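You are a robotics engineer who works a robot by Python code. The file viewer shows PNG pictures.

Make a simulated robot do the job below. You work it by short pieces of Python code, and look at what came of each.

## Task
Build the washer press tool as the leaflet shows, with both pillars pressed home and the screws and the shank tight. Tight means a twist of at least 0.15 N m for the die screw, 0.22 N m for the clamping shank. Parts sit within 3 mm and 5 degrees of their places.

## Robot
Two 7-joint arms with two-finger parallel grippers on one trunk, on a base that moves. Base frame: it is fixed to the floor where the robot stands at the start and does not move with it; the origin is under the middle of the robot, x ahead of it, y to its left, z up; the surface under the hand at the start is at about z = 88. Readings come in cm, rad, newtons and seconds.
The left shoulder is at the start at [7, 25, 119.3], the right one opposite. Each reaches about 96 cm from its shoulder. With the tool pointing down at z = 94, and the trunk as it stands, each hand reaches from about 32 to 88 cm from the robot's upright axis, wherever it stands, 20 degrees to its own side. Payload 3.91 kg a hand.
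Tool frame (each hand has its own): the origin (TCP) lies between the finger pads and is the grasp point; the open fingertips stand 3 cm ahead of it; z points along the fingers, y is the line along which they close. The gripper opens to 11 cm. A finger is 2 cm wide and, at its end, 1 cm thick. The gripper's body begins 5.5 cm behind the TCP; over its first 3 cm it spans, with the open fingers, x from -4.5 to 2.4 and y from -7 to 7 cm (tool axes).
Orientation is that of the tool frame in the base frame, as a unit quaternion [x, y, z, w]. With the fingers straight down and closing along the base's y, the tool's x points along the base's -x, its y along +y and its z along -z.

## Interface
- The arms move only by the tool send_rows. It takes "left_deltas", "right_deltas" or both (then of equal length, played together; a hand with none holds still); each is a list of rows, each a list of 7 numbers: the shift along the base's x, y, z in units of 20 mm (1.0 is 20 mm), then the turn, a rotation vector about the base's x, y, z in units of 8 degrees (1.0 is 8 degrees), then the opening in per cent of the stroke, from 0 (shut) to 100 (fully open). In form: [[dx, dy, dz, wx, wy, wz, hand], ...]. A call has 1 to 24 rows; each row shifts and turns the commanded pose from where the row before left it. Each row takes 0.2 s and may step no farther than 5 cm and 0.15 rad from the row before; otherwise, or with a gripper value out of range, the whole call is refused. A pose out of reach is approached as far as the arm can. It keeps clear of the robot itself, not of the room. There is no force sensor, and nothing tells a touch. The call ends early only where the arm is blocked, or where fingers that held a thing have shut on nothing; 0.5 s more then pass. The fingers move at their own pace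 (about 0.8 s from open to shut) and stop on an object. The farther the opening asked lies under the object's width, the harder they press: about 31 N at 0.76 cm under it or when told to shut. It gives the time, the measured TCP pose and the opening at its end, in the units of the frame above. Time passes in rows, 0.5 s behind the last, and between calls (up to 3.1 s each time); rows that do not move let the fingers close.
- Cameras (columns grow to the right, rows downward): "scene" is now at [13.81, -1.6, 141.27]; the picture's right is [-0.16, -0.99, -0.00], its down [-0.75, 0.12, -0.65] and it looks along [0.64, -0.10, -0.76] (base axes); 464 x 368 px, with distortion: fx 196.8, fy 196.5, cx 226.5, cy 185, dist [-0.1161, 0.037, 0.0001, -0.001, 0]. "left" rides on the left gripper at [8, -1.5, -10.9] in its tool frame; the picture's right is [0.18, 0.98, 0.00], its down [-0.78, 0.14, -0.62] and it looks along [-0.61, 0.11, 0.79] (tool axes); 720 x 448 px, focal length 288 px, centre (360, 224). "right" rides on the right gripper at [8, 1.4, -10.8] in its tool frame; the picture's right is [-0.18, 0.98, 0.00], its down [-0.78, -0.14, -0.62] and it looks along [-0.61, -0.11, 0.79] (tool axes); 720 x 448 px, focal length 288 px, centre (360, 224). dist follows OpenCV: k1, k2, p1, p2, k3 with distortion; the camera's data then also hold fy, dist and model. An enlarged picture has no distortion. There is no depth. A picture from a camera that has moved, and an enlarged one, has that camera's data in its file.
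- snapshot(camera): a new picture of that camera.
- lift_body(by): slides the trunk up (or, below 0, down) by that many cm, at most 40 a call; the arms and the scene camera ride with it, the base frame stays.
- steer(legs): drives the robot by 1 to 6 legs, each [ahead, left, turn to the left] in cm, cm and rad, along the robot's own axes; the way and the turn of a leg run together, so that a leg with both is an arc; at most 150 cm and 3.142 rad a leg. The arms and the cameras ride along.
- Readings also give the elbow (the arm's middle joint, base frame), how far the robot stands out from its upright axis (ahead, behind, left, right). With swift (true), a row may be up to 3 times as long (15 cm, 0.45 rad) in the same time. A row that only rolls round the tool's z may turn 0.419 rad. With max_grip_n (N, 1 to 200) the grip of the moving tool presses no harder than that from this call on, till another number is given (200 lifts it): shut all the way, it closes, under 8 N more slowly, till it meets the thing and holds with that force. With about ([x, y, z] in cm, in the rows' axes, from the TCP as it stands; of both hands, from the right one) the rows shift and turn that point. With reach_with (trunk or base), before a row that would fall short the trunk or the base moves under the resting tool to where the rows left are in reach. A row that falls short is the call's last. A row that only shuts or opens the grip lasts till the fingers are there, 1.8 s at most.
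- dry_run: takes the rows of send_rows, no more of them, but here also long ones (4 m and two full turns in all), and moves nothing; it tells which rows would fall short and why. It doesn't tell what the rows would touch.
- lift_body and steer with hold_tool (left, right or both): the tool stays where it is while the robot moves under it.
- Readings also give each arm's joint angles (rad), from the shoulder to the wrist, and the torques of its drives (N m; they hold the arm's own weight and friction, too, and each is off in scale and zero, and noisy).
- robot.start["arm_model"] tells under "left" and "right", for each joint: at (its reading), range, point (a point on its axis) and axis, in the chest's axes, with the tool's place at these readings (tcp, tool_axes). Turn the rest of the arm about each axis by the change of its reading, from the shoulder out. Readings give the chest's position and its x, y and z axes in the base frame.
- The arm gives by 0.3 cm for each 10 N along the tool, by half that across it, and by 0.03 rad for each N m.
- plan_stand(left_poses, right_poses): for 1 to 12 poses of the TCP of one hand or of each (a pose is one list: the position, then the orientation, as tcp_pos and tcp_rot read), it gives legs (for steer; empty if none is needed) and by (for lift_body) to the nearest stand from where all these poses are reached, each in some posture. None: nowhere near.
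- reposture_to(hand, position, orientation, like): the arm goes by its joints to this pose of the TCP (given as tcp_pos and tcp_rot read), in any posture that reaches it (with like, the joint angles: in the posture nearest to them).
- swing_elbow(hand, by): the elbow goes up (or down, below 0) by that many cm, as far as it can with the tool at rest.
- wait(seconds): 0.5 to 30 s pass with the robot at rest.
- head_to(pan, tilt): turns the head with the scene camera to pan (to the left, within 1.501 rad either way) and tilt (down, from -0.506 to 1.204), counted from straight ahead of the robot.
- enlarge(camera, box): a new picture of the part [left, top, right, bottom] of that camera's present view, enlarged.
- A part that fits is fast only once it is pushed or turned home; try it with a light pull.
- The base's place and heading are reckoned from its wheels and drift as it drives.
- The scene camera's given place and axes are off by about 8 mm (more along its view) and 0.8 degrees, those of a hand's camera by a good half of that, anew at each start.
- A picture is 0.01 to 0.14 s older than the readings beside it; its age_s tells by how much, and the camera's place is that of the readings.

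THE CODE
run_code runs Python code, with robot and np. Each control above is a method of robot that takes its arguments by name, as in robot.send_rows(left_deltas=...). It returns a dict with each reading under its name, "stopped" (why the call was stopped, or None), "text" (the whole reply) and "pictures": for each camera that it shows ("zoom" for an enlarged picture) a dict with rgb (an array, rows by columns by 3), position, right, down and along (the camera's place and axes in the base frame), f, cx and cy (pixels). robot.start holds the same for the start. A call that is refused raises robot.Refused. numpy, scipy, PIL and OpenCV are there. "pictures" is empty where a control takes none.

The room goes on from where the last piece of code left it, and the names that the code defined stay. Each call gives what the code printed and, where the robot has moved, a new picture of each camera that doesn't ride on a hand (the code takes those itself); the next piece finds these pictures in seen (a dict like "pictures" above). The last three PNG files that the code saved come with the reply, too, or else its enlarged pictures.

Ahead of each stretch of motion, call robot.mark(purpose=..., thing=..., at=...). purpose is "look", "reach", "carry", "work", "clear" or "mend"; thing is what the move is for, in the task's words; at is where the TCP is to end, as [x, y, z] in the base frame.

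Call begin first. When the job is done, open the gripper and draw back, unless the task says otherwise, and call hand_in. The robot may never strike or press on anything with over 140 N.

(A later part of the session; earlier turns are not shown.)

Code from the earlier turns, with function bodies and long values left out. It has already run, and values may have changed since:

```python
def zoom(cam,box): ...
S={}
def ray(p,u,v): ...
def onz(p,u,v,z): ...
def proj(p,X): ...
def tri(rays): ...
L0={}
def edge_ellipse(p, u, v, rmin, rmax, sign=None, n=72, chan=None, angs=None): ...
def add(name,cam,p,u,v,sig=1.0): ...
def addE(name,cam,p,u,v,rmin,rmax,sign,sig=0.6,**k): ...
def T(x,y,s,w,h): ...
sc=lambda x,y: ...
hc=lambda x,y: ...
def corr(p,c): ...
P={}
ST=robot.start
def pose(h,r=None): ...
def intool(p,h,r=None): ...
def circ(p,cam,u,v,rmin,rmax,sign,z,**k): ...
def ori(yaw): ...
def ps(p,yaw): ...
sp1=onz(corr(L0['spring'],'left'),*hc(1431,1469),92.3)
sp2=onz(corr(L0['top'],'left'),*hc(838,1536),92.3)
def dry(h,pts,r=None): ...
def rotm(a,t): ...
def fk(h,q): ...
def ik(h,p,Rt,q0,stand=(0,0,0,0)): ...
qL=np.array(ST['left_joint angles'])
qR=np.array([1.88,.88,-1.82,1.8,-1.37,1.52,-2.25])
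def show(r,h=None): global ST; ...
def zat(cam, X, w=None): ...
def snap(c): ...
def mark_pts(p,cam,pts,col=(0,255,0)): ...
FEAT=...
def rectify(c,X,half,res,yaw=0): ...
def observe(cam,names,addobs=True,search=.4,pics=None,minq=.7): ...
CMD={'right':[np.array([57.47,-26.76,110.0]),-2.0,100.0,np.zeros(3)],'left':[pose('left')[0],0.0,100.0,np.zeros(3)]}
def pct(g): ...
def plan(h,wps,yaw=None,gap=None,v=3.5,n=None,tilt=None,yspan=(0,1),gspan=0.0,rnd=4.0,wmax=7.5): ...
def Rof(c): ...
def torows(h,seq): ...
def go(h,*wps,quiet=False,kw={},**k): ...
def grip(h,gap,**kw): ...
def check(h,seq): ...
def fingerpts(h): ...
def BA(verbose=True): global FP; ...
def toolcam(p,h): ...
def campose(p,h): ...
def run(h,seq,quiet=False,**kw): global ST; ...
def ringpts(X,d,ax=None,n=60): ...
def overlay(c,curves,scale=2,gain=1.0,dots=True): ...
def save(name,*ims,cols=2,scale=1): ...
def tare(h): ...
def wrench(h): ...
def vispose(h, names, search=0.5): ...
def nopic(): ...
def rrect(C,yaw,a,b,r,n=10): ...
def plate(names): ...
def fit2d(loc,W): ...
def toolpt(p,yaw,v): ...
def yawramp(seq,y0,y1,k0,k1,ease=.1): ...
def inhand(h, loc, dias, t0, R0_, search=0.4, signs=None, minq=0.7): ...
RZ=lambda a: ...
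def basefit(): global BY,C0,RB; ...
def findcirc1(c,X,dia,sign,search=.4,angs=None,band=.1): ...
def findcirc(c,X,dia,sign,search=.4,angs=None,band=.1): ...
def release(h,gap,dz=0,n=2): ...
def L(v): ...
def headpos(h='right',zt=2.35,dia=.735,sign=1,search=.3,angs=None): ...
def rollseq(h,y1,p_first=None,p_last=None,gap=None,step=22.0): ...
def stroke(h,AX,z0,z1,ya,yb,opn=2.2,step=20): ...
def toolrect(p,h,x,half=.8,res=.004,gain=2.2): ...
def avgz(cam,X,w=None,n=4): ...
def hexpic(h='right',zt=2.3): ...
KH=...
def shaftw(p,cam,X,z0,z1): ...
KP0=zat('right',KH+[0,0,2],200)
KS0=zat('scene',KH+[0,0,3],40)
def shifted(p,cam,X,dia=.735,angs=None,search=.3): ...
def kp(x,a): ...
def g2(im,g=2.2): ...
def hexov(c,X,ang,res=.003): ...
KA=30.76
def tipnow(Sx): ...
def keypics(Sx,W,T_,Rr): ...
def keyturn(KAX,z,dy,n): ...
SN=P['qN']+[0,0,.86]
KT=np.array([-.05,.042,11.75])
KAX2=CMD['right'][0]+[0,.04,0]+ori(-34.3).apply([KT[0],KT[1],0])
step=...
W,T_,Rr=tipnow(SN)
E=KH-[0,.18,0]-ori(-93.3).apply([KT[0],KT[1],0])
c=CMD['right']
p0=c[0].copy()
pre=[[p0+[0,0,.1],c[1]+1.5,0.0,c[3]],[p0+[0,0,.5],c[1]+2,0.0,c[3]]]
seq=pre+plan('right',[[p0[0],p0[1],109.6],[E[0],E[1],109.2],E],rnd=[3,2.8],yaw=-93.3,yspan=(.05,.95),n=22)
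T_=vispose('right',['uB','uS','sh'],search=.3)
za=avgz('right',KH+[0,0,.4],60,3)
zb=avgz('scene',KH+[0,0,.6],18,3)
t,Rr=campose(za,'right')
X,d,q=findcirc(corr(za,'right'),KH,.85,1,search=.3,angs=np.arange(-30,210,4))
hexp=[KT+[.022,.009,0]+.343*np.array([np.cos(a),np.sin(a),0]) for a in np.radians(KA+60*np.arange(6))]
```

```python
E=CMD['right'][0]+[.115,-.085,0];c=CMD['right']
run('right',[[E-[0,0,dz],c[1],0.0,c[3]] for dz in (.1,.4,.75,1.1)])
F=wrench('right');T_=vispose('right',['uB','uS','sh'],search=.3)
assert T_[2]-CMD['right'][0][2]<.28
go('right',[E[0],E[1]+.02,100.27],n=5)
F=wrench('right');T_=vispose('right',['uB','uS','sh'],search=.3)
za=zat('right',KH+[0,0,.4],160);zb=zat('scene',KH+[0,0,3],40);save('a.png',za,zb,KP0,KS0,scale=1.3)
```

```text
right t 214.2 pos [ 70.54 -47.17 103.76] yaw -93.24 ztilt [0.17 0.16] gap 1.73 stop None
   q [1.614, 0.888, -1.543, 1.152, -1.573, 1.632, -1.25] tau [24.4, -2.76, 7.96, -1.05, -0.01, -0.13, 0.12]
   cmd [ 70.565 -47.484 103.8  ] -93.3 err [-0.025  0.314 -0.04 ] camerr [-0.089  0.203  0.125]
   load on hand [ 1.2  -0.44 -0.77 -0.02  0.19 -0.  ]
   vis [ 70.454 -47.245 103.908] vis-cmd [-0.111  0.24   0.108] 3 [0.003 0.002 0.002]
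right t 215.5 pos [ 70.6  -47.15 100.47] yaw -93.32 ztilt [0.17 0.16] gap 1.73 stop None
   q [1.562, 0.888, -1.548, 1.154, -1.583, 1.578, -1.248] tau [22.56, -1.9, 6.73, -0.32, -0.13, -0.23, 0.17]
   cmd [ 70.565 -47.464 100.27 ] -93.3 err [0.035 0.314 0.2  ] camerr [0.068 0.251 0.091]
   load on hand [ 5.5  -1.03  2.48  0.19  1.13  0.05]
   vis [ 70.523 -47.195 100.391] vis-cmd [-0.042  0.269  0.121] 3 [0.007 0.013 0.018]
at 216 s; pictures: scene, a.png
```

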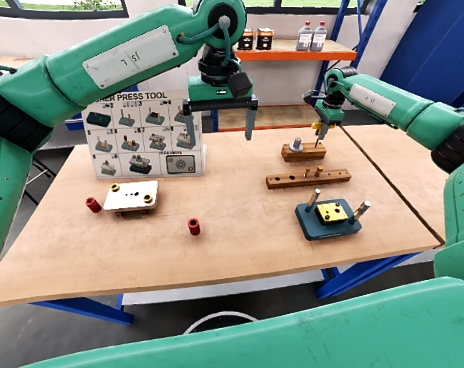

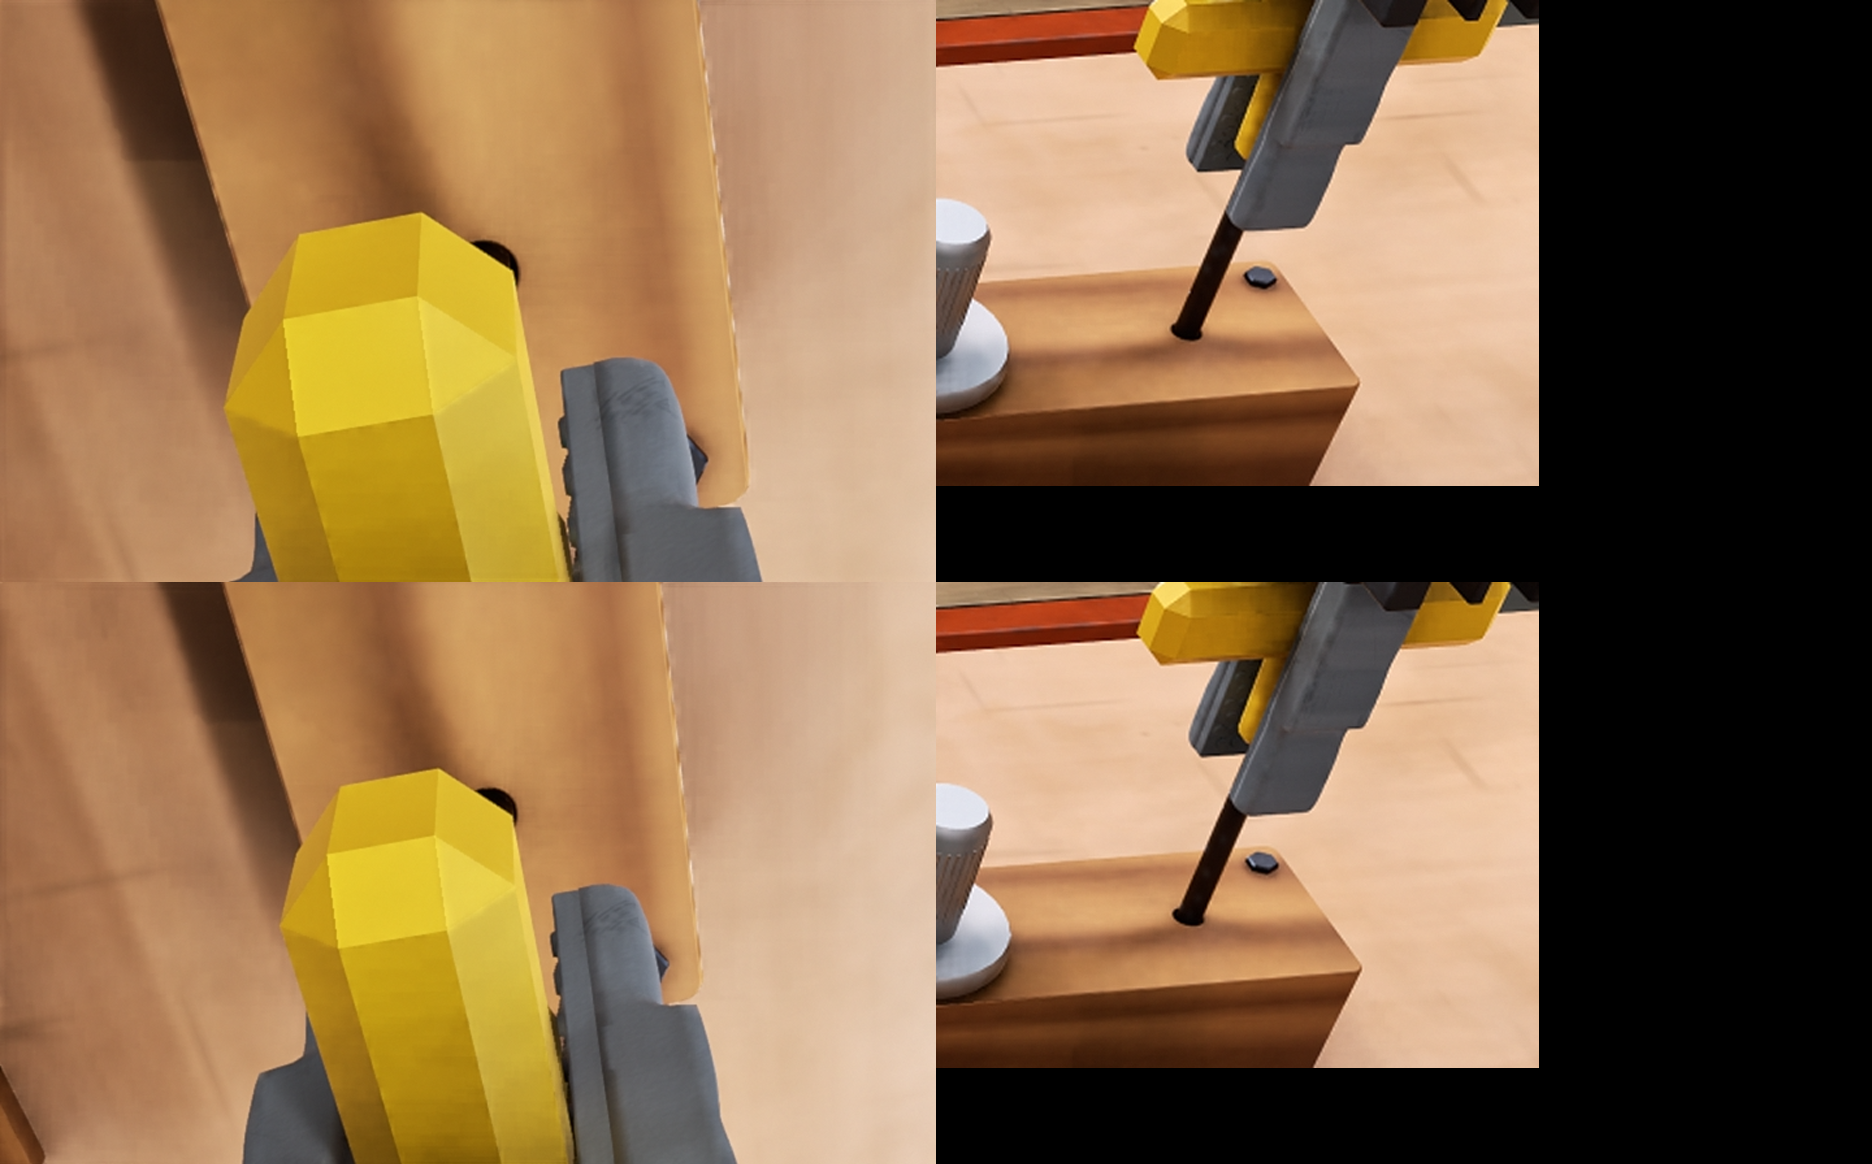

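```python
for n,X in [('g1',sp1),('g2',sp2)]:
    P[n]=np.array(X)+[0,0,.3];FEAT[n]=(2.05,1)
zz=[zat('scene',P['g1']-[0,0,2],36),zat('scene',P['g2']-[0,0,2],36)];zl_=[zat('left',P['g1'],90),zat('left',P['g2'],90)]
save('a.png',*[overlay(z,[],1.55,1.5) for z in zz],*[overlay(z,[],1,1.5) for z in zl_])
TN=['bA','bB','ts','tm','tb'];TL=np.array([[3,6,1.4],[-3,-6,1.4],[0,1.7,0],[0,0,0],[0,-1.7,0]])
TC,ty,s_,e_=fit2d(TL[:,:2],[P[n] for n in TN]);TC[2]=P['tm'][2];print(TC,ty,s_,e_,P['bA'])
c=corr(S['top'],'scene')
for xy in [(1350,491),(1500,167),(1050,365),(1738,310)]:print(RZ(ty).inv().apply(onz(c,*sc(*xy),TC[2])-TC))
TP=[('right','uS',[57,-37.2,98],0),('right','sh',[71,-38.8,99],-45),('right','ctr',[40,-37.5,104],0),('right','ctr',[40,-37.5,112],0),
('left','sp1',[43.4,3.3,93],0),('left','sp2',[56.4,36.2,93],60),('left','top',[57.6,22.8,93],88),('left','ctr',[39.9,-37.6,99],88),('left','ctr',[39.9,-37.6,107],88),('left','hA',[43,-31.7,96],60),('left','hB',[36.7,-43.5,96],0)]
for st in [(0,0,-.3,0),(0,0,-.4,0),(4,0,-.35,0),(6,-3,-.35,0),(6,0,-.42,0),(8,-2,-.45,0),(8,0,-.5,0)]:
    out=[]
    for h,n,p,y in TP:
        q0=(qR if h=='right' else qL).copy();q0[6]+=np.radians(y)*(-1 if h=='right' else 1)
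        q,e,m,j=ik(h,p,ori(y),q0,st);out.append(f"{h[0]}{n}:{m:.2f}(j{j})"+('!%.1f'%e if e>.15 else ''))
    print(st,' '.join(out))
```

```text
[57.704 22.79  91.972] -2.553365801638685 0.9997615528036712 0.012625314601875373 [60.975 28.66  93.331]
[-4.997  0.208  0.   ]
[ 5.194 -1.432  0.   ]
[-0.236  8.368  0.   ]
[-0.493 -8.228  0.   ]
(0, 0, -0.3, 0) ruS:0.45(j7) rsh:0.54(j6) rctr:0.43(j4) rctr:0.48(j4) lsp1:0.22(j4) lsp2:0.52(j4) ltop:0.48(j4) lctr:0.13(j2) lctr:0.13(j2) lhA:0.30(j2) lhB:0.00(j2)!1.6
(0, 0, -0.4, 0) ruS:0.40(j7) rsh:0.43(j2) rctr:0.51(j4) rctr:0.50(j6) lsp1:0.15(j4) lsp2:0.47(j4) ltop:0.42(j4) lctr:0.25(j2) lctr:0.25(j2) lhA:0.42(j2) lhB:0.07(j2)
(4, 0, -0.35, 0) ruS:0.49(j7) rsh:0.55(j6) rctr:0.35(j4) rctr:0.40(j4) lsp1:0.09(j4) lsp2:0.38(j4) ltop:0.33(j4) lctr:0.16(j2) lctr:0.16(j2) lhA:0.33(j2) lhB:0.00(j2)!0.5
(6, -3, -0.35, 0) ruS:0.59(j7) rsh:0.57(j6) rctr:0.27(j4) rctr:0.32(j4) lsp1:0.00(j4) lsp2:0.36(j4) ltop:0.28(j4) lctr:0.22(j2) lctr:0.22(j2) lhA:0.38(j2) lhB:0.04(j2)
(6, 0, -0.42, 0) ruS:0.49(j7) rsh:0.54(j6) rctr:0.35(j4) rctr:0.39(j4) lsp1:0.00(j4) lsp2:0.29(j4) ltop:0.23(j4) lctr:0.23(j2) lctr:0.23(j2) lhA:0.40(j2) lhB:0.05(j2)
(8, -2, -0.45, 0) ruS:0.55(j7) rsh:0.57(j6) rctr:0.30(j4) rctr:0.34(j4) lsp1:0.00(j4)!2.9 lsp2:0.26(j4) ltop:0.16(j4) lctr:0.28(j2) lctr:0.29(j2) lhA:0.45(j2) lhB:0.11(j2)
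(8, 0, -0.5, 0) ruS:0.48(j7) rsh:0.55(j2) rctr:0.35(j4) rctr:0.40(j4) lsp1:0.00(j4)!2.9 lsp2:0.22(j4) ltop:0.13(j4) lctr:0.30(j2) lctr:0.30(j2) lhA:0.46(j2) lhB:0.13(j2)
at 216 s; pictures: a.png
```

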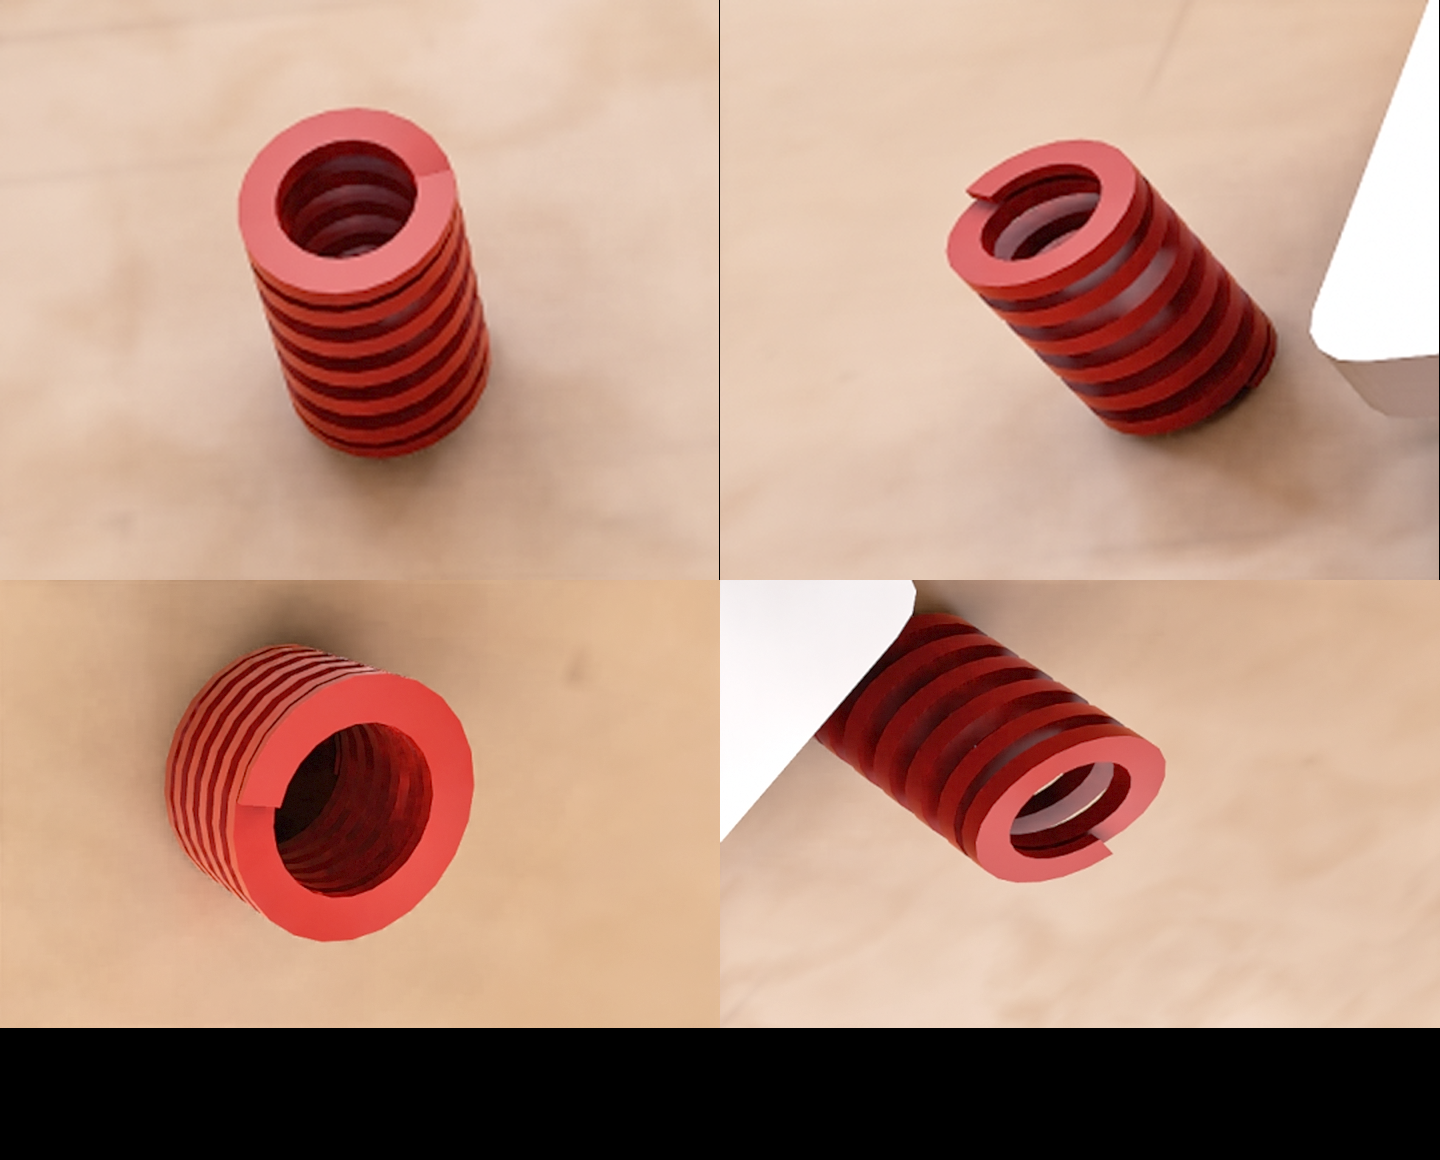

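```python
u155=lambda x,y:((x+.5)/1.55-.5,(y+.5)/1.55-.5)
for n,i,a_,b_ in [('g1',0,(347,199),(353,230)),('g2',1,(1041-720,212),(1070-720,229))]:
    X,e=tri([ray(corr(zz[i],'scene'),*u155(*a_)),ray(corr(zl_[i],'left'),*b_)]);P[n]=X;print(n,X,e)
    print(findcirc(corr(zl_[i],'left'),X,2.1,1,search=.15,band=.15),findcirc(corr(zl_[i],'left'),X,3.2,0,search=.15,band=.15))
ims=[overlay(corr(zz[i],'scene'),[ringpts(P[n],3.2,n=24),ringpts(np.r_[P[n][:2],87.96],3.2,n=24)],1.55,1.5) for i,n in enumerate(['g1','g2'])]
zt_=zat('scene',TC,70)
save('a.png',*ims,overlay(corr(zt_,'scene'),[rrect(TC,ty,10.2,16.6,1.2),rrect(TC-[0,0,1.8],ty,10.2,16.6,1.2)],1.55,1.5),overlay(corr(L0['top'],'left'),[rrect(TC,ty,10.2,16.6,1.2),rrect(TC-[0,0,1.8],ty,10.2,16.6,1.2)],1,1.5))
```

```text
g1 [43.496  3.151 92.913] [0.00819708246658554, 0.008197082466583693]
(array([43.505,  3.171, 92.913]), np.float64(2.0065322652577344), 0.875) (array([43.442,  3.072, 92.913]), np.float64(3.2559680903845947), 0.4444444444444444)
g2 [56.288 35.784 92.903] [0.0007499487328970843, 0.0007499487329001496]
(array([56.299, 35.9  , 92.903]), np.float64(2.073815338673959), 0.7638888888888888) (array([56.304, 35.882, 92.903]), np.float64(3.1331773311318427), 0.6388888888888888)
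at 216 s; pictures: a.png
```

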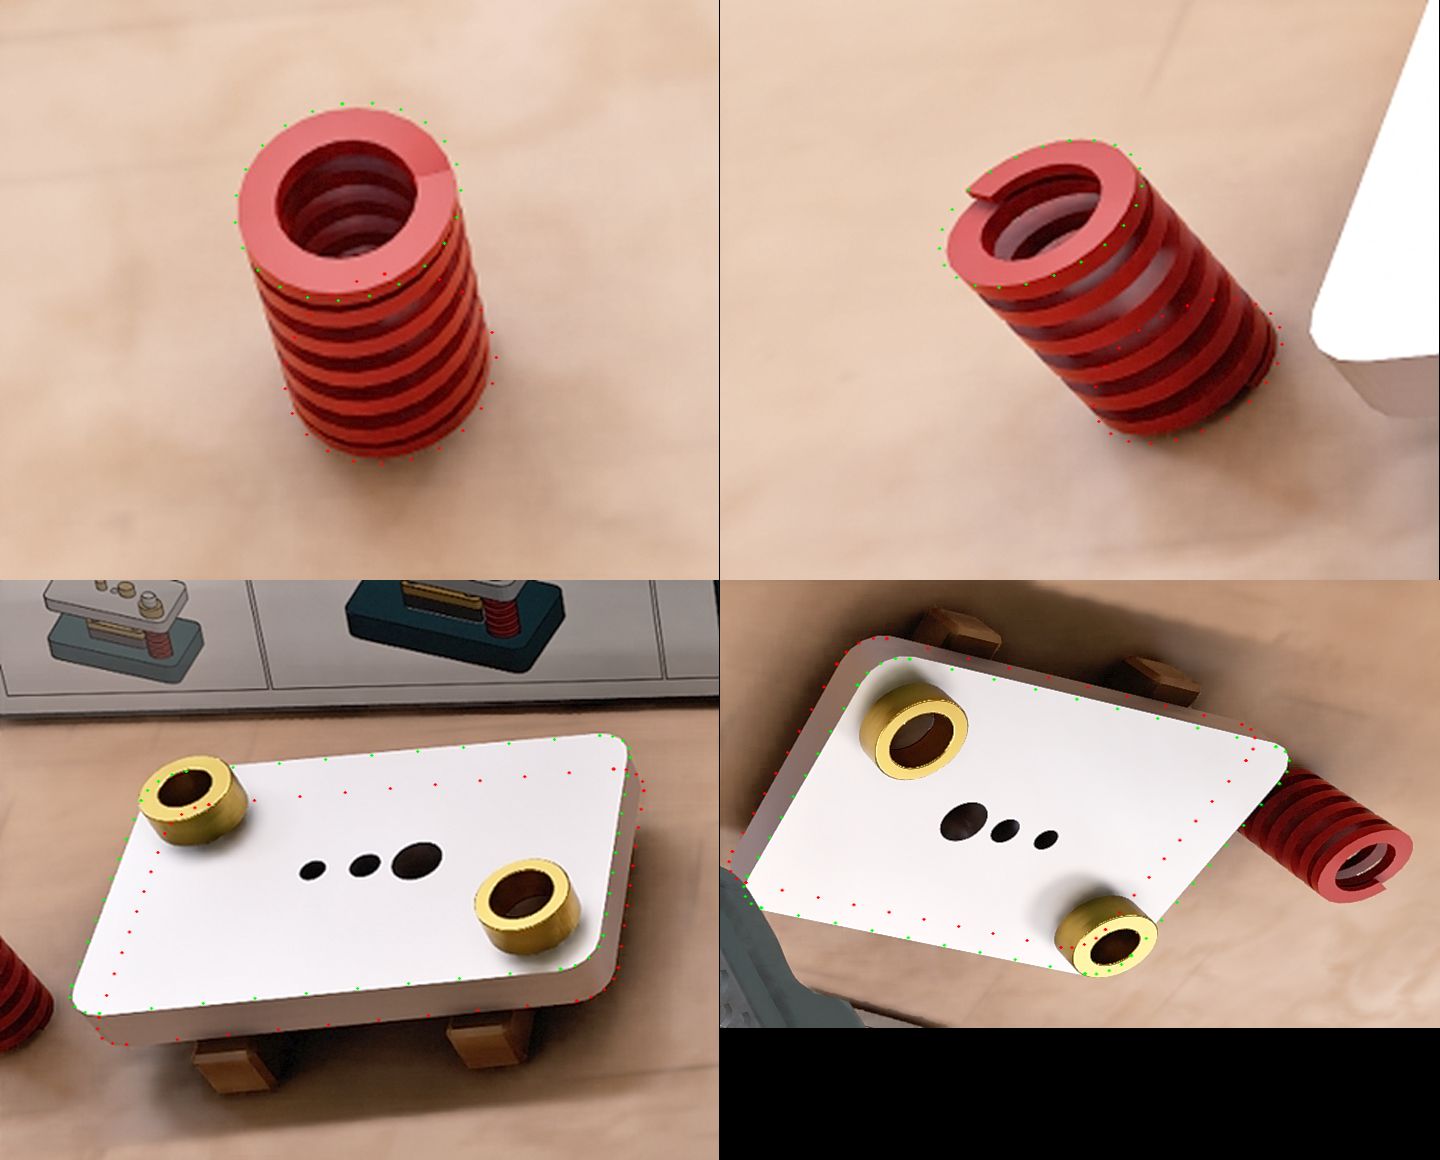

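```python
def run2(sl,sr,dry_=False):
    global ST
    n=max(len(sl),len(sr));sl=sl+[sl[-1]]*(n-len(sl));sr=sr+[sr[-1]]*(n-len(sr))
    if dry_:
        idx=np.unique(np.linspace(0,n-1,min(24,n)).round().astype(int))
        return robot.dry_run(left_deltas=torows('left',[sl[i] for i in idx]),right_deltas=torows('right',[sr[i] for i in idx]))['text']
    for i in range(0,n,24):
        a,b=sl[i:i+24],sr[i:i+24];r=robot.send_rows(left_deltas=torows('left',a),right_deltas=torows('right',b));CMD['left']=list(a[-1]);CMD['right']=list(b[-1]);ST=r
        extra=[l for l in r['text'].split('\n') if l.split(':')[0] not in robot.start and 'joints allow' not in l]
        if r['stopped'] or extra:
            print('!!',r['stopped'],extra)
            if r['stopped']: show(r);raise RuntimeError('stopped')
    show(r)
P['g1']=np.array([43.5,3.15,92.9]);P['g2']=np.array([56.29,35.8,92.9]);FEAT['g1']=FEAT['g2']=(2.02,1)
p0=CMD['right'][0].copy()
robot.mark(purpose='clear',thing='hex key',at=L([p0[0],p0[1],108]))
release('right',3.6,.03,2)
G1=P['g1']-[0,.1,0];G2=P['g2'].copy()
sr=plan('right',[[p0[0],p0[1],110],[48,-5,104],[G1[0],G1[1],101],[G1[0],G1[1],97.3]],rnd=[2.5,6,2],yaw=-40,yspan=(.2,.95),gap=4.8,gspan=.2,n=24)
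sl=plan('left',[[G2[0],G2[1]-3,105],[G2[0],G2[1],101],[G2[0],G2[1],97.3]],rnd=[7,2],yaw=60,gap=4.8,n=20)
print(max(np.linalg.norm(r[:3]) for r in torows('right',sr))*2,run2(sl,sr,True))
```

```text
3.8856425110564645 every row is in reach
at 217 s; pictures: scene
```

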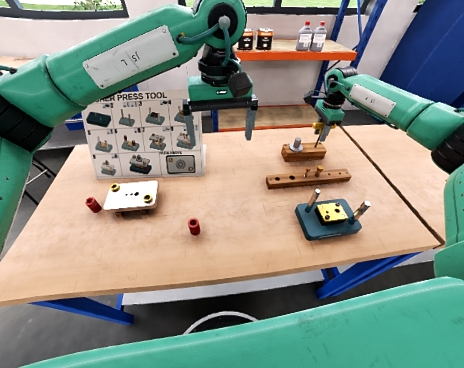

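```python
robot.mark(purpose='reach',thing='springs',at=L([G1[0],G1[1],93.8]))
sr=plan('right',[[p0[0],p0[1],111],[48,-5,104],[G1[0],G1[1],101],[G1[0],G1[1],97.3]],rnd=[2.2,6,2],yaw=-40,yspan=(.2,.95),gap=4.8,gspan=.0,n=24)
run2(sl,sr)
ims=[];SX={}
for h,n in [('right','g1'),('left','g2')]:
    p=zat(h,P[n]-[0,0,1],160);c=corr(p,h);t,Rr=campose(p,h);X,d,q=findcirc(c,P[n],2.02,1,search=.5,band=.15);SX[h]=X-t;print(h,X,d,q,'rel',X-t,'t-cmd',t-CMD[h][0])
    ims.append(overlay(c,[ringpts(X,2.02,n=20),ringpts(X,3.1,n=24),ringpts(X-[0,0,4.95],3.1,n=24)],1.3,1.4))
save('a.png',*ims)
o=observe('left',TN,search=.4)
```

```text
left t 222.4 pos [56.29 35.95 97.5 ] yaw 60.00 ztilt [0. 0.] gap 4.78 stop None
   q [1.501, 1.087, -1.559, 1.833, -1.62, 1.531, -1.347] tau [19.32, 2.64, 10.33, 2.03, 0.25, 0.14, 0.04]
right t 222.4 pos [43.49  3.24 97.48] yaw -40.09 ztilt [ 0.07 -0.15] gap 4.82 stop None
   q [1.527, 0.269, -1.609, 1.977, -1.637, 1.541, -0.731] tau [21.49, -2.44, 7.73, -0.26, -0.07, -0.01, 0.17]
right [43.51   3.081 92.9  ] 2.0069159234214515 0.7083333333333334 rel [ 0.101 -0.12  -4.549] t-cmd [-0.092  0.152  0.149]
left [56.354 35.754 92.9  ] 2.0314720548703975 0.7638888888888888 rel [ 0.079 -0.076 -4.551] t-cmd [-0.016  0.029  0.151]
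bA left [61.028 28.567 93.331] d [ 0.053 -0.093] dia 1.778 q 0.90 
bB outside
ts outside
tm outside
tb outside
at 222 s; pictures: scene, a.png, o_left.png
```

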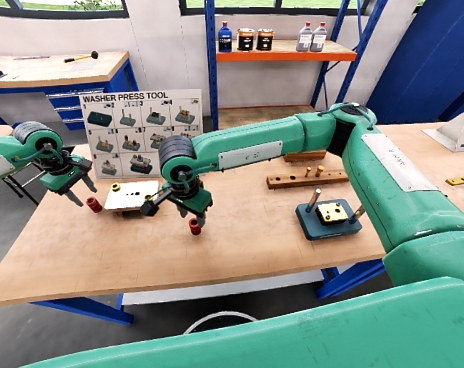

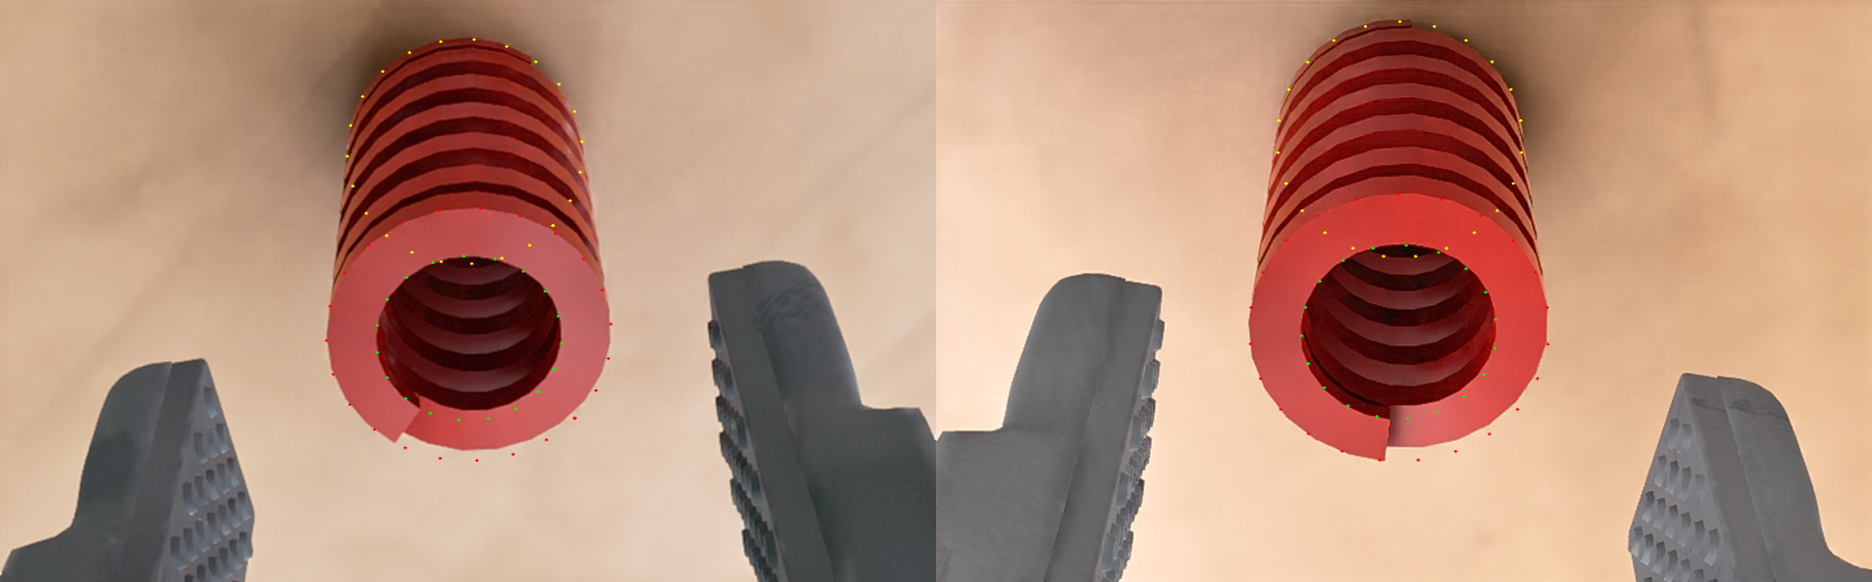

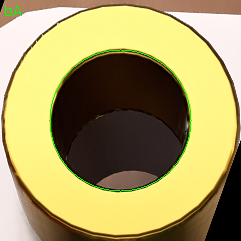

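```python
G1=CMD['right'][0]+SX['right']+[0,0,1.0];G2=CMD['left'][0]+SX['left']+[0,0,1.0]
sr=plan('right',[G1],n=4);sl=plan('left',[G2],n=4)
run2(sl,sr)
run2([[G2,60,0.0,np.zeros(3)]],[[G1,-40,0.0,np.zeros(3)]])
assert 2.6<ST['right_finger_gap']<3.3 and 2.6<ST['left_finger_gap']<3.3
def springpos(h):
    t,Rr=campose(snap(h),h);p=zat(h,t+Rr.apply([0,0,3.3]),200);c=corr(p,h);X,d,q=findcirc(c,t+Rr.apply([0,0,1.0]),2.02,1,search=.3,band=.15);x=Rr.inv().apply(X-t);print('   spring in tool',x,round(d,2),round(q,2));return x,p
xr,pr=springpos('right');xl,pl=springpos('left')
E=P['tB']-[0,.13,0]-ori(-40).apply([xr[0],xr[1],0])
robot.mark(purpose='carry',thing='first spring',at=L([E[0],E[1],96.8]))
sr=plan('right',[[G1[0],G1[1],101],[41,-16,109.5],[E[0],E[1],109.5],[E[0],E[1],107.6]],rnd=[3.5,6,1.8],n=22)
sl=plan('left',[[G2[0],G2[1],102],[49,27,108]],rnd=3.5,n=12)
print(run2(sl,sr,True));run2(sl,sr);tare('right')
VF=['tA','qs','qb','dwA','dwB'];T_=vispose('right',VF,search=.3)
xr,pr=springpos('right');t,Rr=campose(pr,'right');B=T_+Rr.apply(xr+[0,0,4.95]);print('bottom - pillar',B-P['tB'])
zs=avgz('scene',P['tB']+[0,0,2],40,2)
save('a.png',overlay(toolcam(pr,'right'),[ringpts(xr,2.02,n=20),ringpts(xr+[0,0,4.95],3.1,n=30)],1.3,1.4),overlay(corr(zs,'scene'),[ringpts(P['tB'],1.6,n=14),ringpts(B,3.1,n=30)],2,1.4))
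```

```text
left t 223.6 pos [56.39 35.92 93.74] yaw 60.00 ztilt [0. 0.] gap 4.78 stop None
   q [1.443, 1.079, -1.578, 1.82, -1.663, 1.47, -1.347] tau [18.48, 2.84, 10.43, 2.04, 0.19, 0.06, 0.02]
right t 223.6 pos [43.49  3.02 93.77] yaw -40.09 ztilt [ 0.07 -0.15] gap 4.82 stop None
   q [1.477, 0.272, -1.658, 1.965, -1.703, 1.503, -0.74] tau [21.48, -1.82, 7.65, 0.69, -0.1, -0.1, 0.12]
left t 224.6 pos [56.41 35.87 93.92] yaw 60.00 ztilt [-0.1  -0.06] gap 2.99 stop None
   q [1.443, 1.079, -1.576, 1.819, -1.66, 1.47, -1.351] tau [17.37, 4.31, 9.34, 1.42, 0.23, 0.26, 0.09]
right t 224.6 pos [43.46  3.04 93.78] yaw -39.99 ztilt [ 0.07 -0.15] gap 2.93 stop None
   q [1.477, 0.271, -1.656, 1.963, -1.702, 1.504, -0.74] tau [22.1, -2.66, 7.95, 0.56, -0.1, -0.09, 0.12]
   spring in tool [-0.023 -0.016  1.   ] 2.02 0.68
   spring in tool [-0.024  0.003  1.   ] 2.03 0.74
every row is in reach
left t 230.0 pos [ 49.01  27.08 108.12] yaw 60.00 ztilt [-0.1  -0.06] gap 2.99 stop None
   q [1.662, 1.031, -1.461, 2.082, -1.438, 1.71, -1.033] tau [18.0, 0.83, 10.4, -0.5, 0.06, 0.09, 0.17]
right t 230.0 pos [ 36.64 -43.18 107.67] yaw -39.99 ztilt [ 0.07 -0.15] gap 2.93 stop None
   q [1.627, 1.613, -1.389, 2.299, -1.417, 1.747, -1.742] tau [8.15, -3.35, 6.8, -1.91, 0.05, -0.1, 0.15]
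   vis [ 36.742 -43.234 107.749] vis-cmd [-0.053  0.275  0.149] 5 [0.01  0.005 0.001 0.009 0.001]
   spring in tool [-0.028 -0.018  1.   ] 2.01 0.71
bottom - pillar [-0.041  0.139  1.421]
at 230 s; pictures: scene, a.png
```

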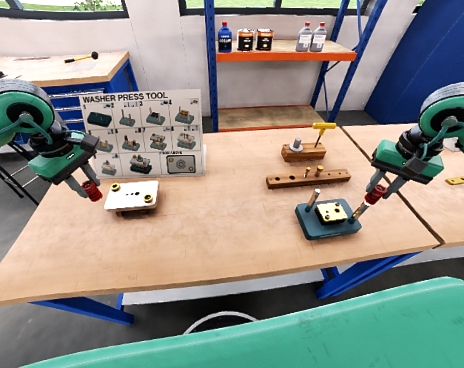

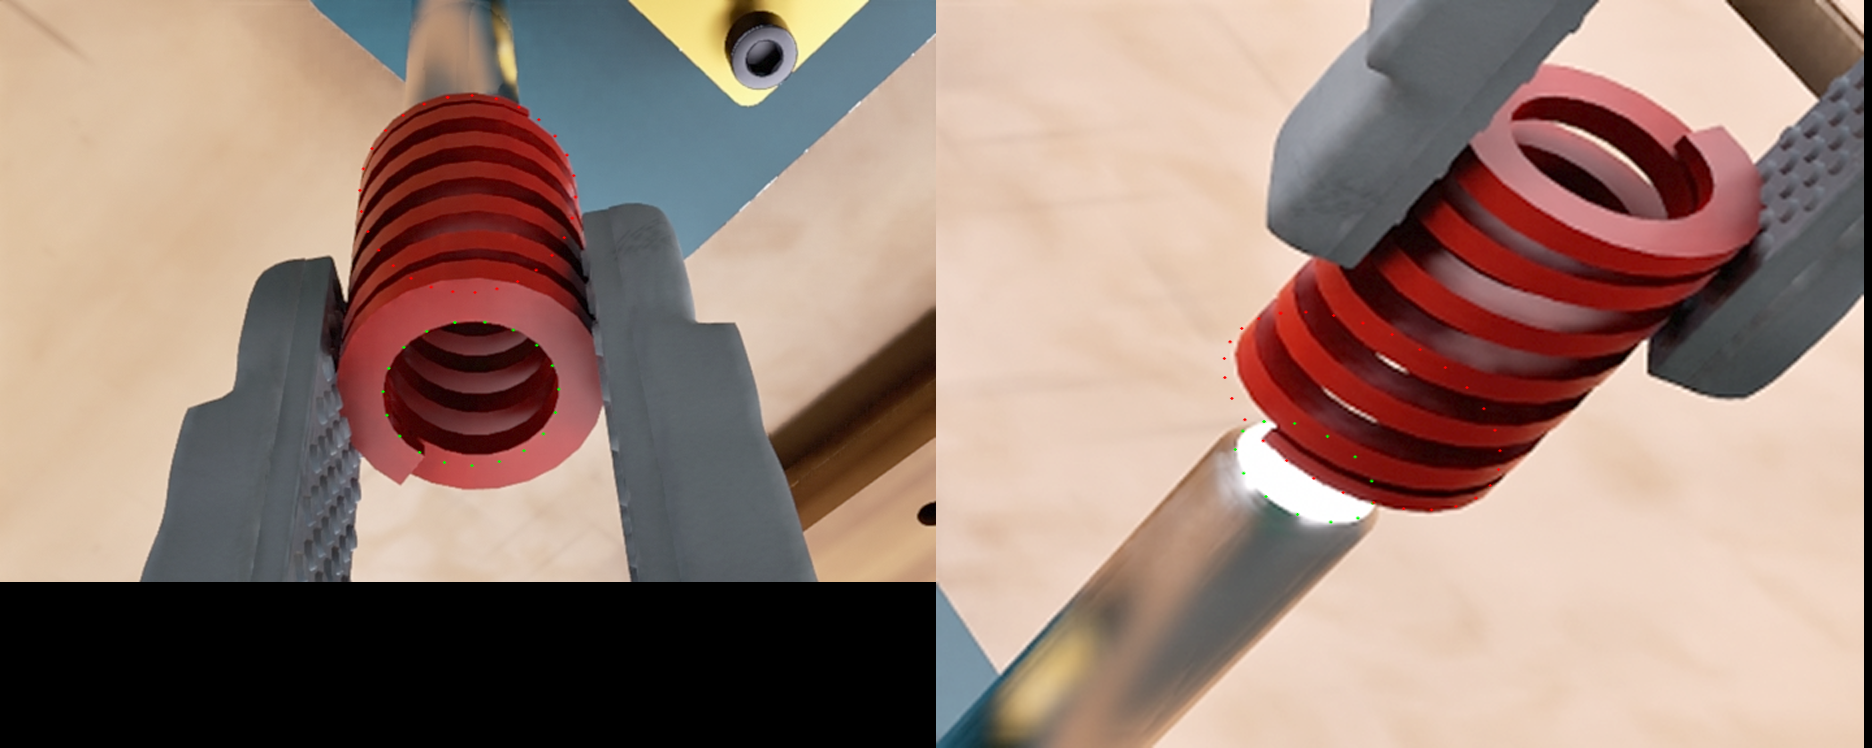

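```python
E=CMD['right'][0]+[.04,-.125,0]
go('right',[E[0],E[1],106.9],[E[0],E[1],105.4],n=5,rnd=.3)
F=wrench('right');T_=vispose('right',VF,search=.3);x2,pr=springpos('right')
assert T_[2]-CMD['right'][0][2]<.3 and np.abs(x2-xr).max()<.1
go('right',[E[0],E[1]+.06,96.55],v=1.5)
F=wrench('right');T_=vispose('right',VF,search=.3);x2,pr=springpos('right')
zs=zat('scene',P['hB']+[0,0,3],50);save('a.png',pr,zs,scale=1.3)
```

```text
right t 231.2 pos [ 36.72 -43.4  105.41] yaw -39.99 ztilt [ 0.07 -0.15] gap 2.93 stop None
   q [1.585, 1.625, -1.419, 2.306, -1.463, 1.691, -1.754] tau [7.52, -1.87, 7.0, -2.21, -0.06, -0.14, 0.08]
   cmd [ 36.835 -43.634 105.4  ] -40.0 err [-0.115  0.234  0.01 ] camerr [0.021 0.265 0.244]
   load on hand [ 2.28  3.1   0.97 -0.52  0.53 -0.07]
   vis [ 36.827 -43.378 105.572] vis-cmd [-0.007  0.256  0.172] 5 [0.024 0.006 0.006 0.009 0.009]
   spring in tool [-0.028 -0.018  1.   ] 2.01 0.71
right t 233.0 pos [ 36.72 -43.32  96.62] yaw -39.99 ztilt [ 0.18 -0.19] gap 2.93 stop None
   q [1.412, 1.628, -1.543, 2.313, -1.658, 1.466, -1.752] tau [6.96, 0.36, 6.1, 1.16, 0.68, -0.24, 0.09]
   cmd [ 36.835 -43.574  96.55 ] -40.0 err [-0.115  0.254  0.07 ] camerr [-0.045  0.21   0.299]
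   load on hand [14.71  1.63 -0.35 -0.88  2.47 -0.07]
   vis [ 36.76  -43.38   96.724] vis-cmd [-0.074  0.194  0.174] 4 [0.003 0.007 0.012 0.005]
   spring in tool [-0.032 -0.011  1.   ] 2.04 0.75
at 233 s; pictures: scene, a.png
```

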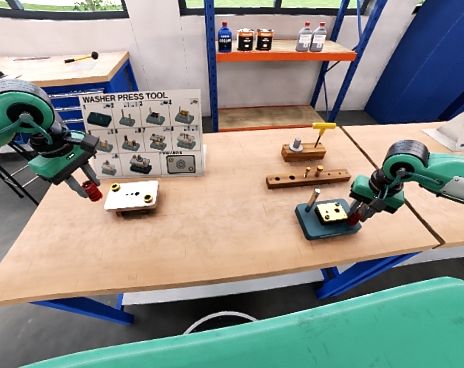

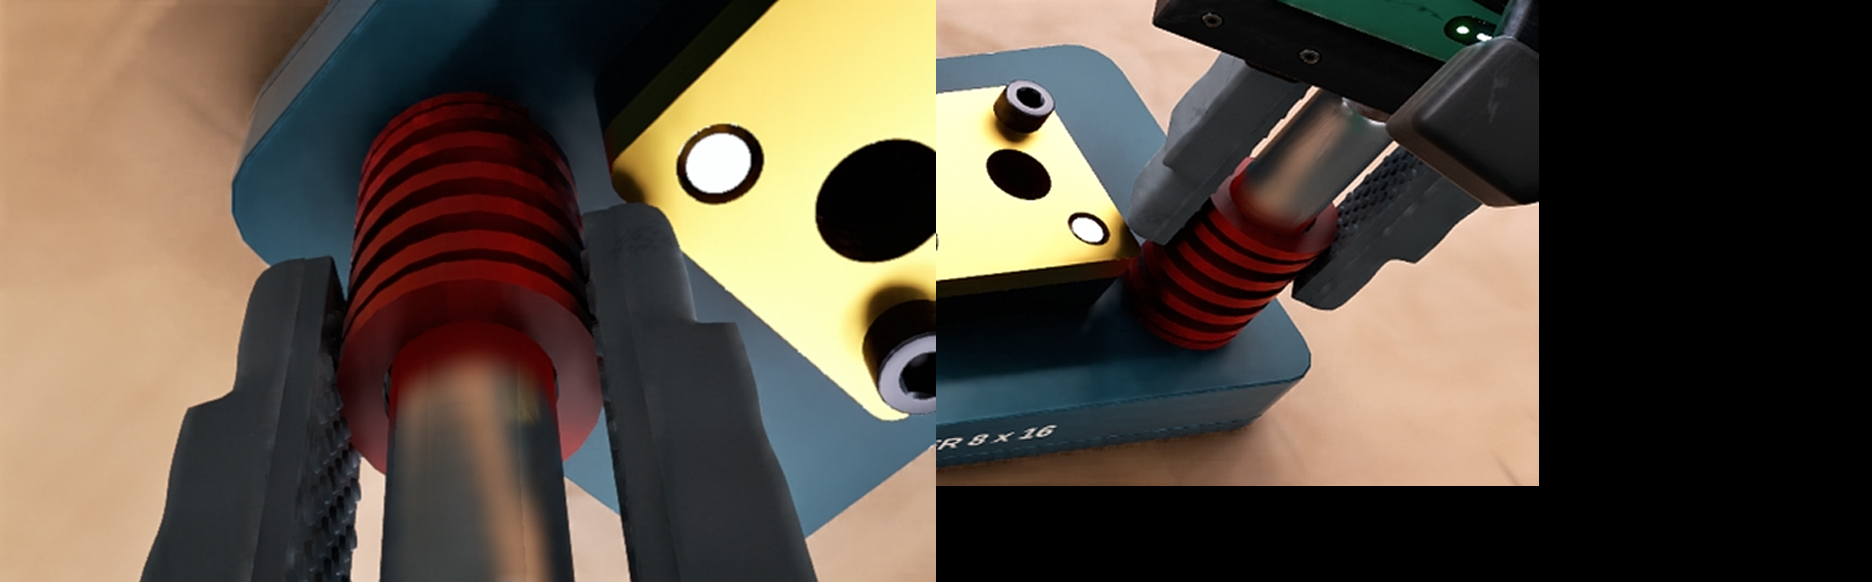

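```python
p0=CMD['right'][0].copy()
robot.mark(purpose='clear',thing='first spring',at=[56,-59,110])
release('right',4.4,.05,2)
seq=plan('right',[[p0[0],p0[1],107.5],[56,-59,110]],rnd=2.6,yaw=-92,yspan=(.3,1),v=3.2)
print(check('right',seq));run('right',seq)
o=observe('scene',['tA','tB','uS','uB','qs','qb','sh']+TN,addobs=False,search=.3);SC0=o
robot.mark(purpose='carry',thing='second spring',at=L([P['tA'][0],P['tA'][1],96.8]))
H0=ST['robot x, y, heading']
r=robot.steer(legs=[[0,0,-0.34]],hold_tool='right');print(r['text']);show(r)
```

```text
every row is in reach
right t 237.1 pos [ 56.03 -58.79 110.02] yaw -91.62 ztilt [-0.08  0.08] gap 4.45 stop None
   q [1.609, 1.293, -1.37, 1.47, -1.585, 1.806, -1.368] tau [15.97, -2.48, 7.93, -0.3, -0.14, -0.15, 0.06]
   cmd [ 56. -59. 110.] -92.0 err [0.03 0.21 0.02] camerr [0.03  0.114 0.044]
tA scene [ 43.181 -31.62  100.378] d [-0.026  0.021] dia 1.331 q 0.79 
tB scene [ 36.801 -43.428 100.378] d [-0.001 -0.022] dia 1.640 q 0.90 
uS scene [ 57.017 -37.165  94.905] d [-0.02  0.02] dia 1.221 q 0.79 
uB scene [ 56.818 -41.661  94.911] d [-0.017  0.011] dia 2.004 q 0.74 
qs scene [ 40.034 -35.822  93.353] d [-0.022 -0.012] dia 0.855 q 0.93 
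qb scene [ 39.92  -39.202  93.358] d [-0.016  0.006] dia 1.646 q 0.90 
sh scene [ 70.941 -38.804  97.095] d [-0.005 -0.   ] dia 2.118 q 0.81 
bA scene [60.947 28.658 93.331] d [-0.028 -0.002] dia 1.699 q 0.76 
bB scene [54.461 16.958 93.334] d [0.012 0.017] dia 2.016 q 0.88 
ts scene [57.788 24.509 91.972] d [0.011 0.029] dia 0.803 q 0.88 
tm scene [57.686 22.784 91.972] d [-0.015  0.   ] dia 0.967 q 0.92 
tb scene [57.615 21.101 91.972] d [-0.005  0.016] dia 1.603 q 0.90 
t: 240.4
left_tcp_pos: [55.14, 9.06, 108.1]
left_tcp_rot: [-0.342, 0.94, 0.001, -0.001]
left_finger_gap: 2.99
left_joint angles: [1.66, 1.033, -1.456, 2.089, -1.436, 1.712, -1.028]
left_joint torques: [17.85, 1.38, 9.67, -0.05, 0.21, 0.07, -0.04]
left_elbow: [47.04, 45.03, 121.88]
right_tcp_pos: [55.66, -59.0, 109.99]
right_tcp_rot: [0.721, 0.693, 0.0, -0.001]
right_finger_gap: 4.45
right_joint angles: [1.641, 0.73, -1.424, 1.164, -1.6, 1.766, -1.44]
right_joint torques: [25.49, -2.22, 7.46, -0.26, -0.11, -0.18, 0.15]
right_elbow: [18.87, -60.15, 121.83]
trunk travel left (down, up): [-63.1, 30.9]
robot x, y, heading: [0.3, 0.07, -0.345]
stands out: [78.4, 29.0, 65.7, 57.5]
chest position: [0.47, -0.2, 119.65]
chest axes: [[0.9409, -0.3387, -0.0041], [0.3387, 0.9409, -0.0001], [0.0039, -0.0013, 1.0]]
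head pan, tilt: [-0.159, 0.859]
left t 240.4 pos [ 55.14   9.06 108.1 ] yaw 39.99 ztilt [-0.15  0.07] gap 2.99 stop None
   q [1.66, 1.033, -1.456, 2.089, -1.436, 1.712, -1.028] tau [17.85, 1.38, 9.67, -0.05, 0.21, 0.07, -0.04]
right t 240.4 pos [ 55.66 -59.   109.99] yaw -92.27 ztilt [-0.08  0.08] gap 4.45 stop None
   q [1.641, 0.73, -1.424, 1.164, -1.6, 1.766, -1.44] tau [25.49, -2.22, 7.46, -0.26, -0.11, -0.18, 0.15]
at 240 s; pictures: scene, o_scene.png
```

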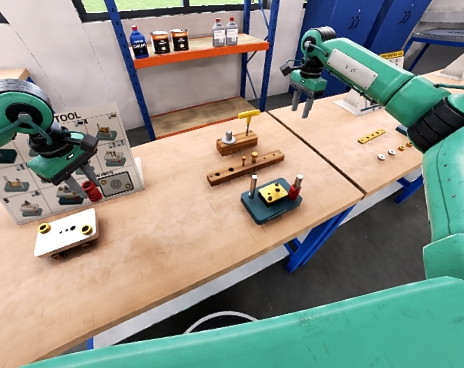

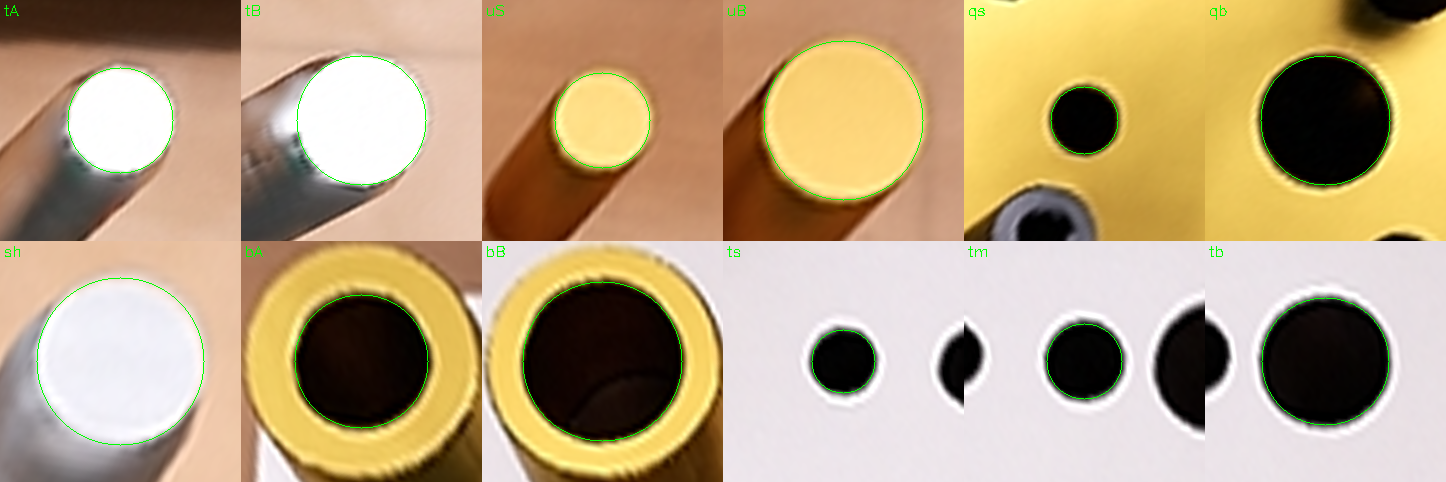

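```python
o=observe('scene',['tA','tB','uS','uB','qs','qb','sh']+TN,addobs=False,search=.8)
ns=[n for n in o if n in SC0]
c_,a_,s_,e_=fit2d([SC0[n][:2] for n in ns],[o[n] for n in ns]);print(c_,a_,s_,e_)
```

```text
tA scene [ 42.952 -31.93  100.378] d [-0.256 -0.29 ] dia 1.340 q 0.85 
tB scene [ 36.503 -43.711 100.378] d [-0.299 -0.305] dia 1.636 q 0.89 
uS scene [ 56.753 -37.591  94.905] d [-0.285 -0.407] dia 1.200 q 0.89 
uB scene [ 56.546 -42.073  94.911] d [-0.29  -0.402] dia 2.015 q 0.78 
qs scene [ 39.803 -36.13   93.353] d [-0.253 -0.32 ] dia 0.847 q 0.97 
qb scene [ 39.667 -39.507  93.358] d [-0.268 -0.299] dia 1.649 q 0.97 
sh scene [ 70.684 -39.104  97.095] d [-0.262 -0.3  ] dia 2.099 q 0.75 
bA scene [61.173 28.241 93.331] d [ 0.198 -0.419] dia 1.710 q 0.86 
bB scene [54.564 16.56  93.334] d [ 0.115 -0.381] dia 2.023 q 0.90 
ts scene [57.942 24.088 91.972] d [ 0.164 -0.392] dia 0.817 q 0.94 
tm scene [57.857 22.391 91.972] d [ 0.156 -0.392] dia 0.978 q 0.93 
tb scene [57.764 20.688 91.972] d [ 0.144 -0.397] dia 1.618 q 0.89 
[ 0.001 -0.023 94.747] -0.37250182885976924 0.9998152196156643 0.17900411382601267
at 240 s; pictures: o_scene.png
```

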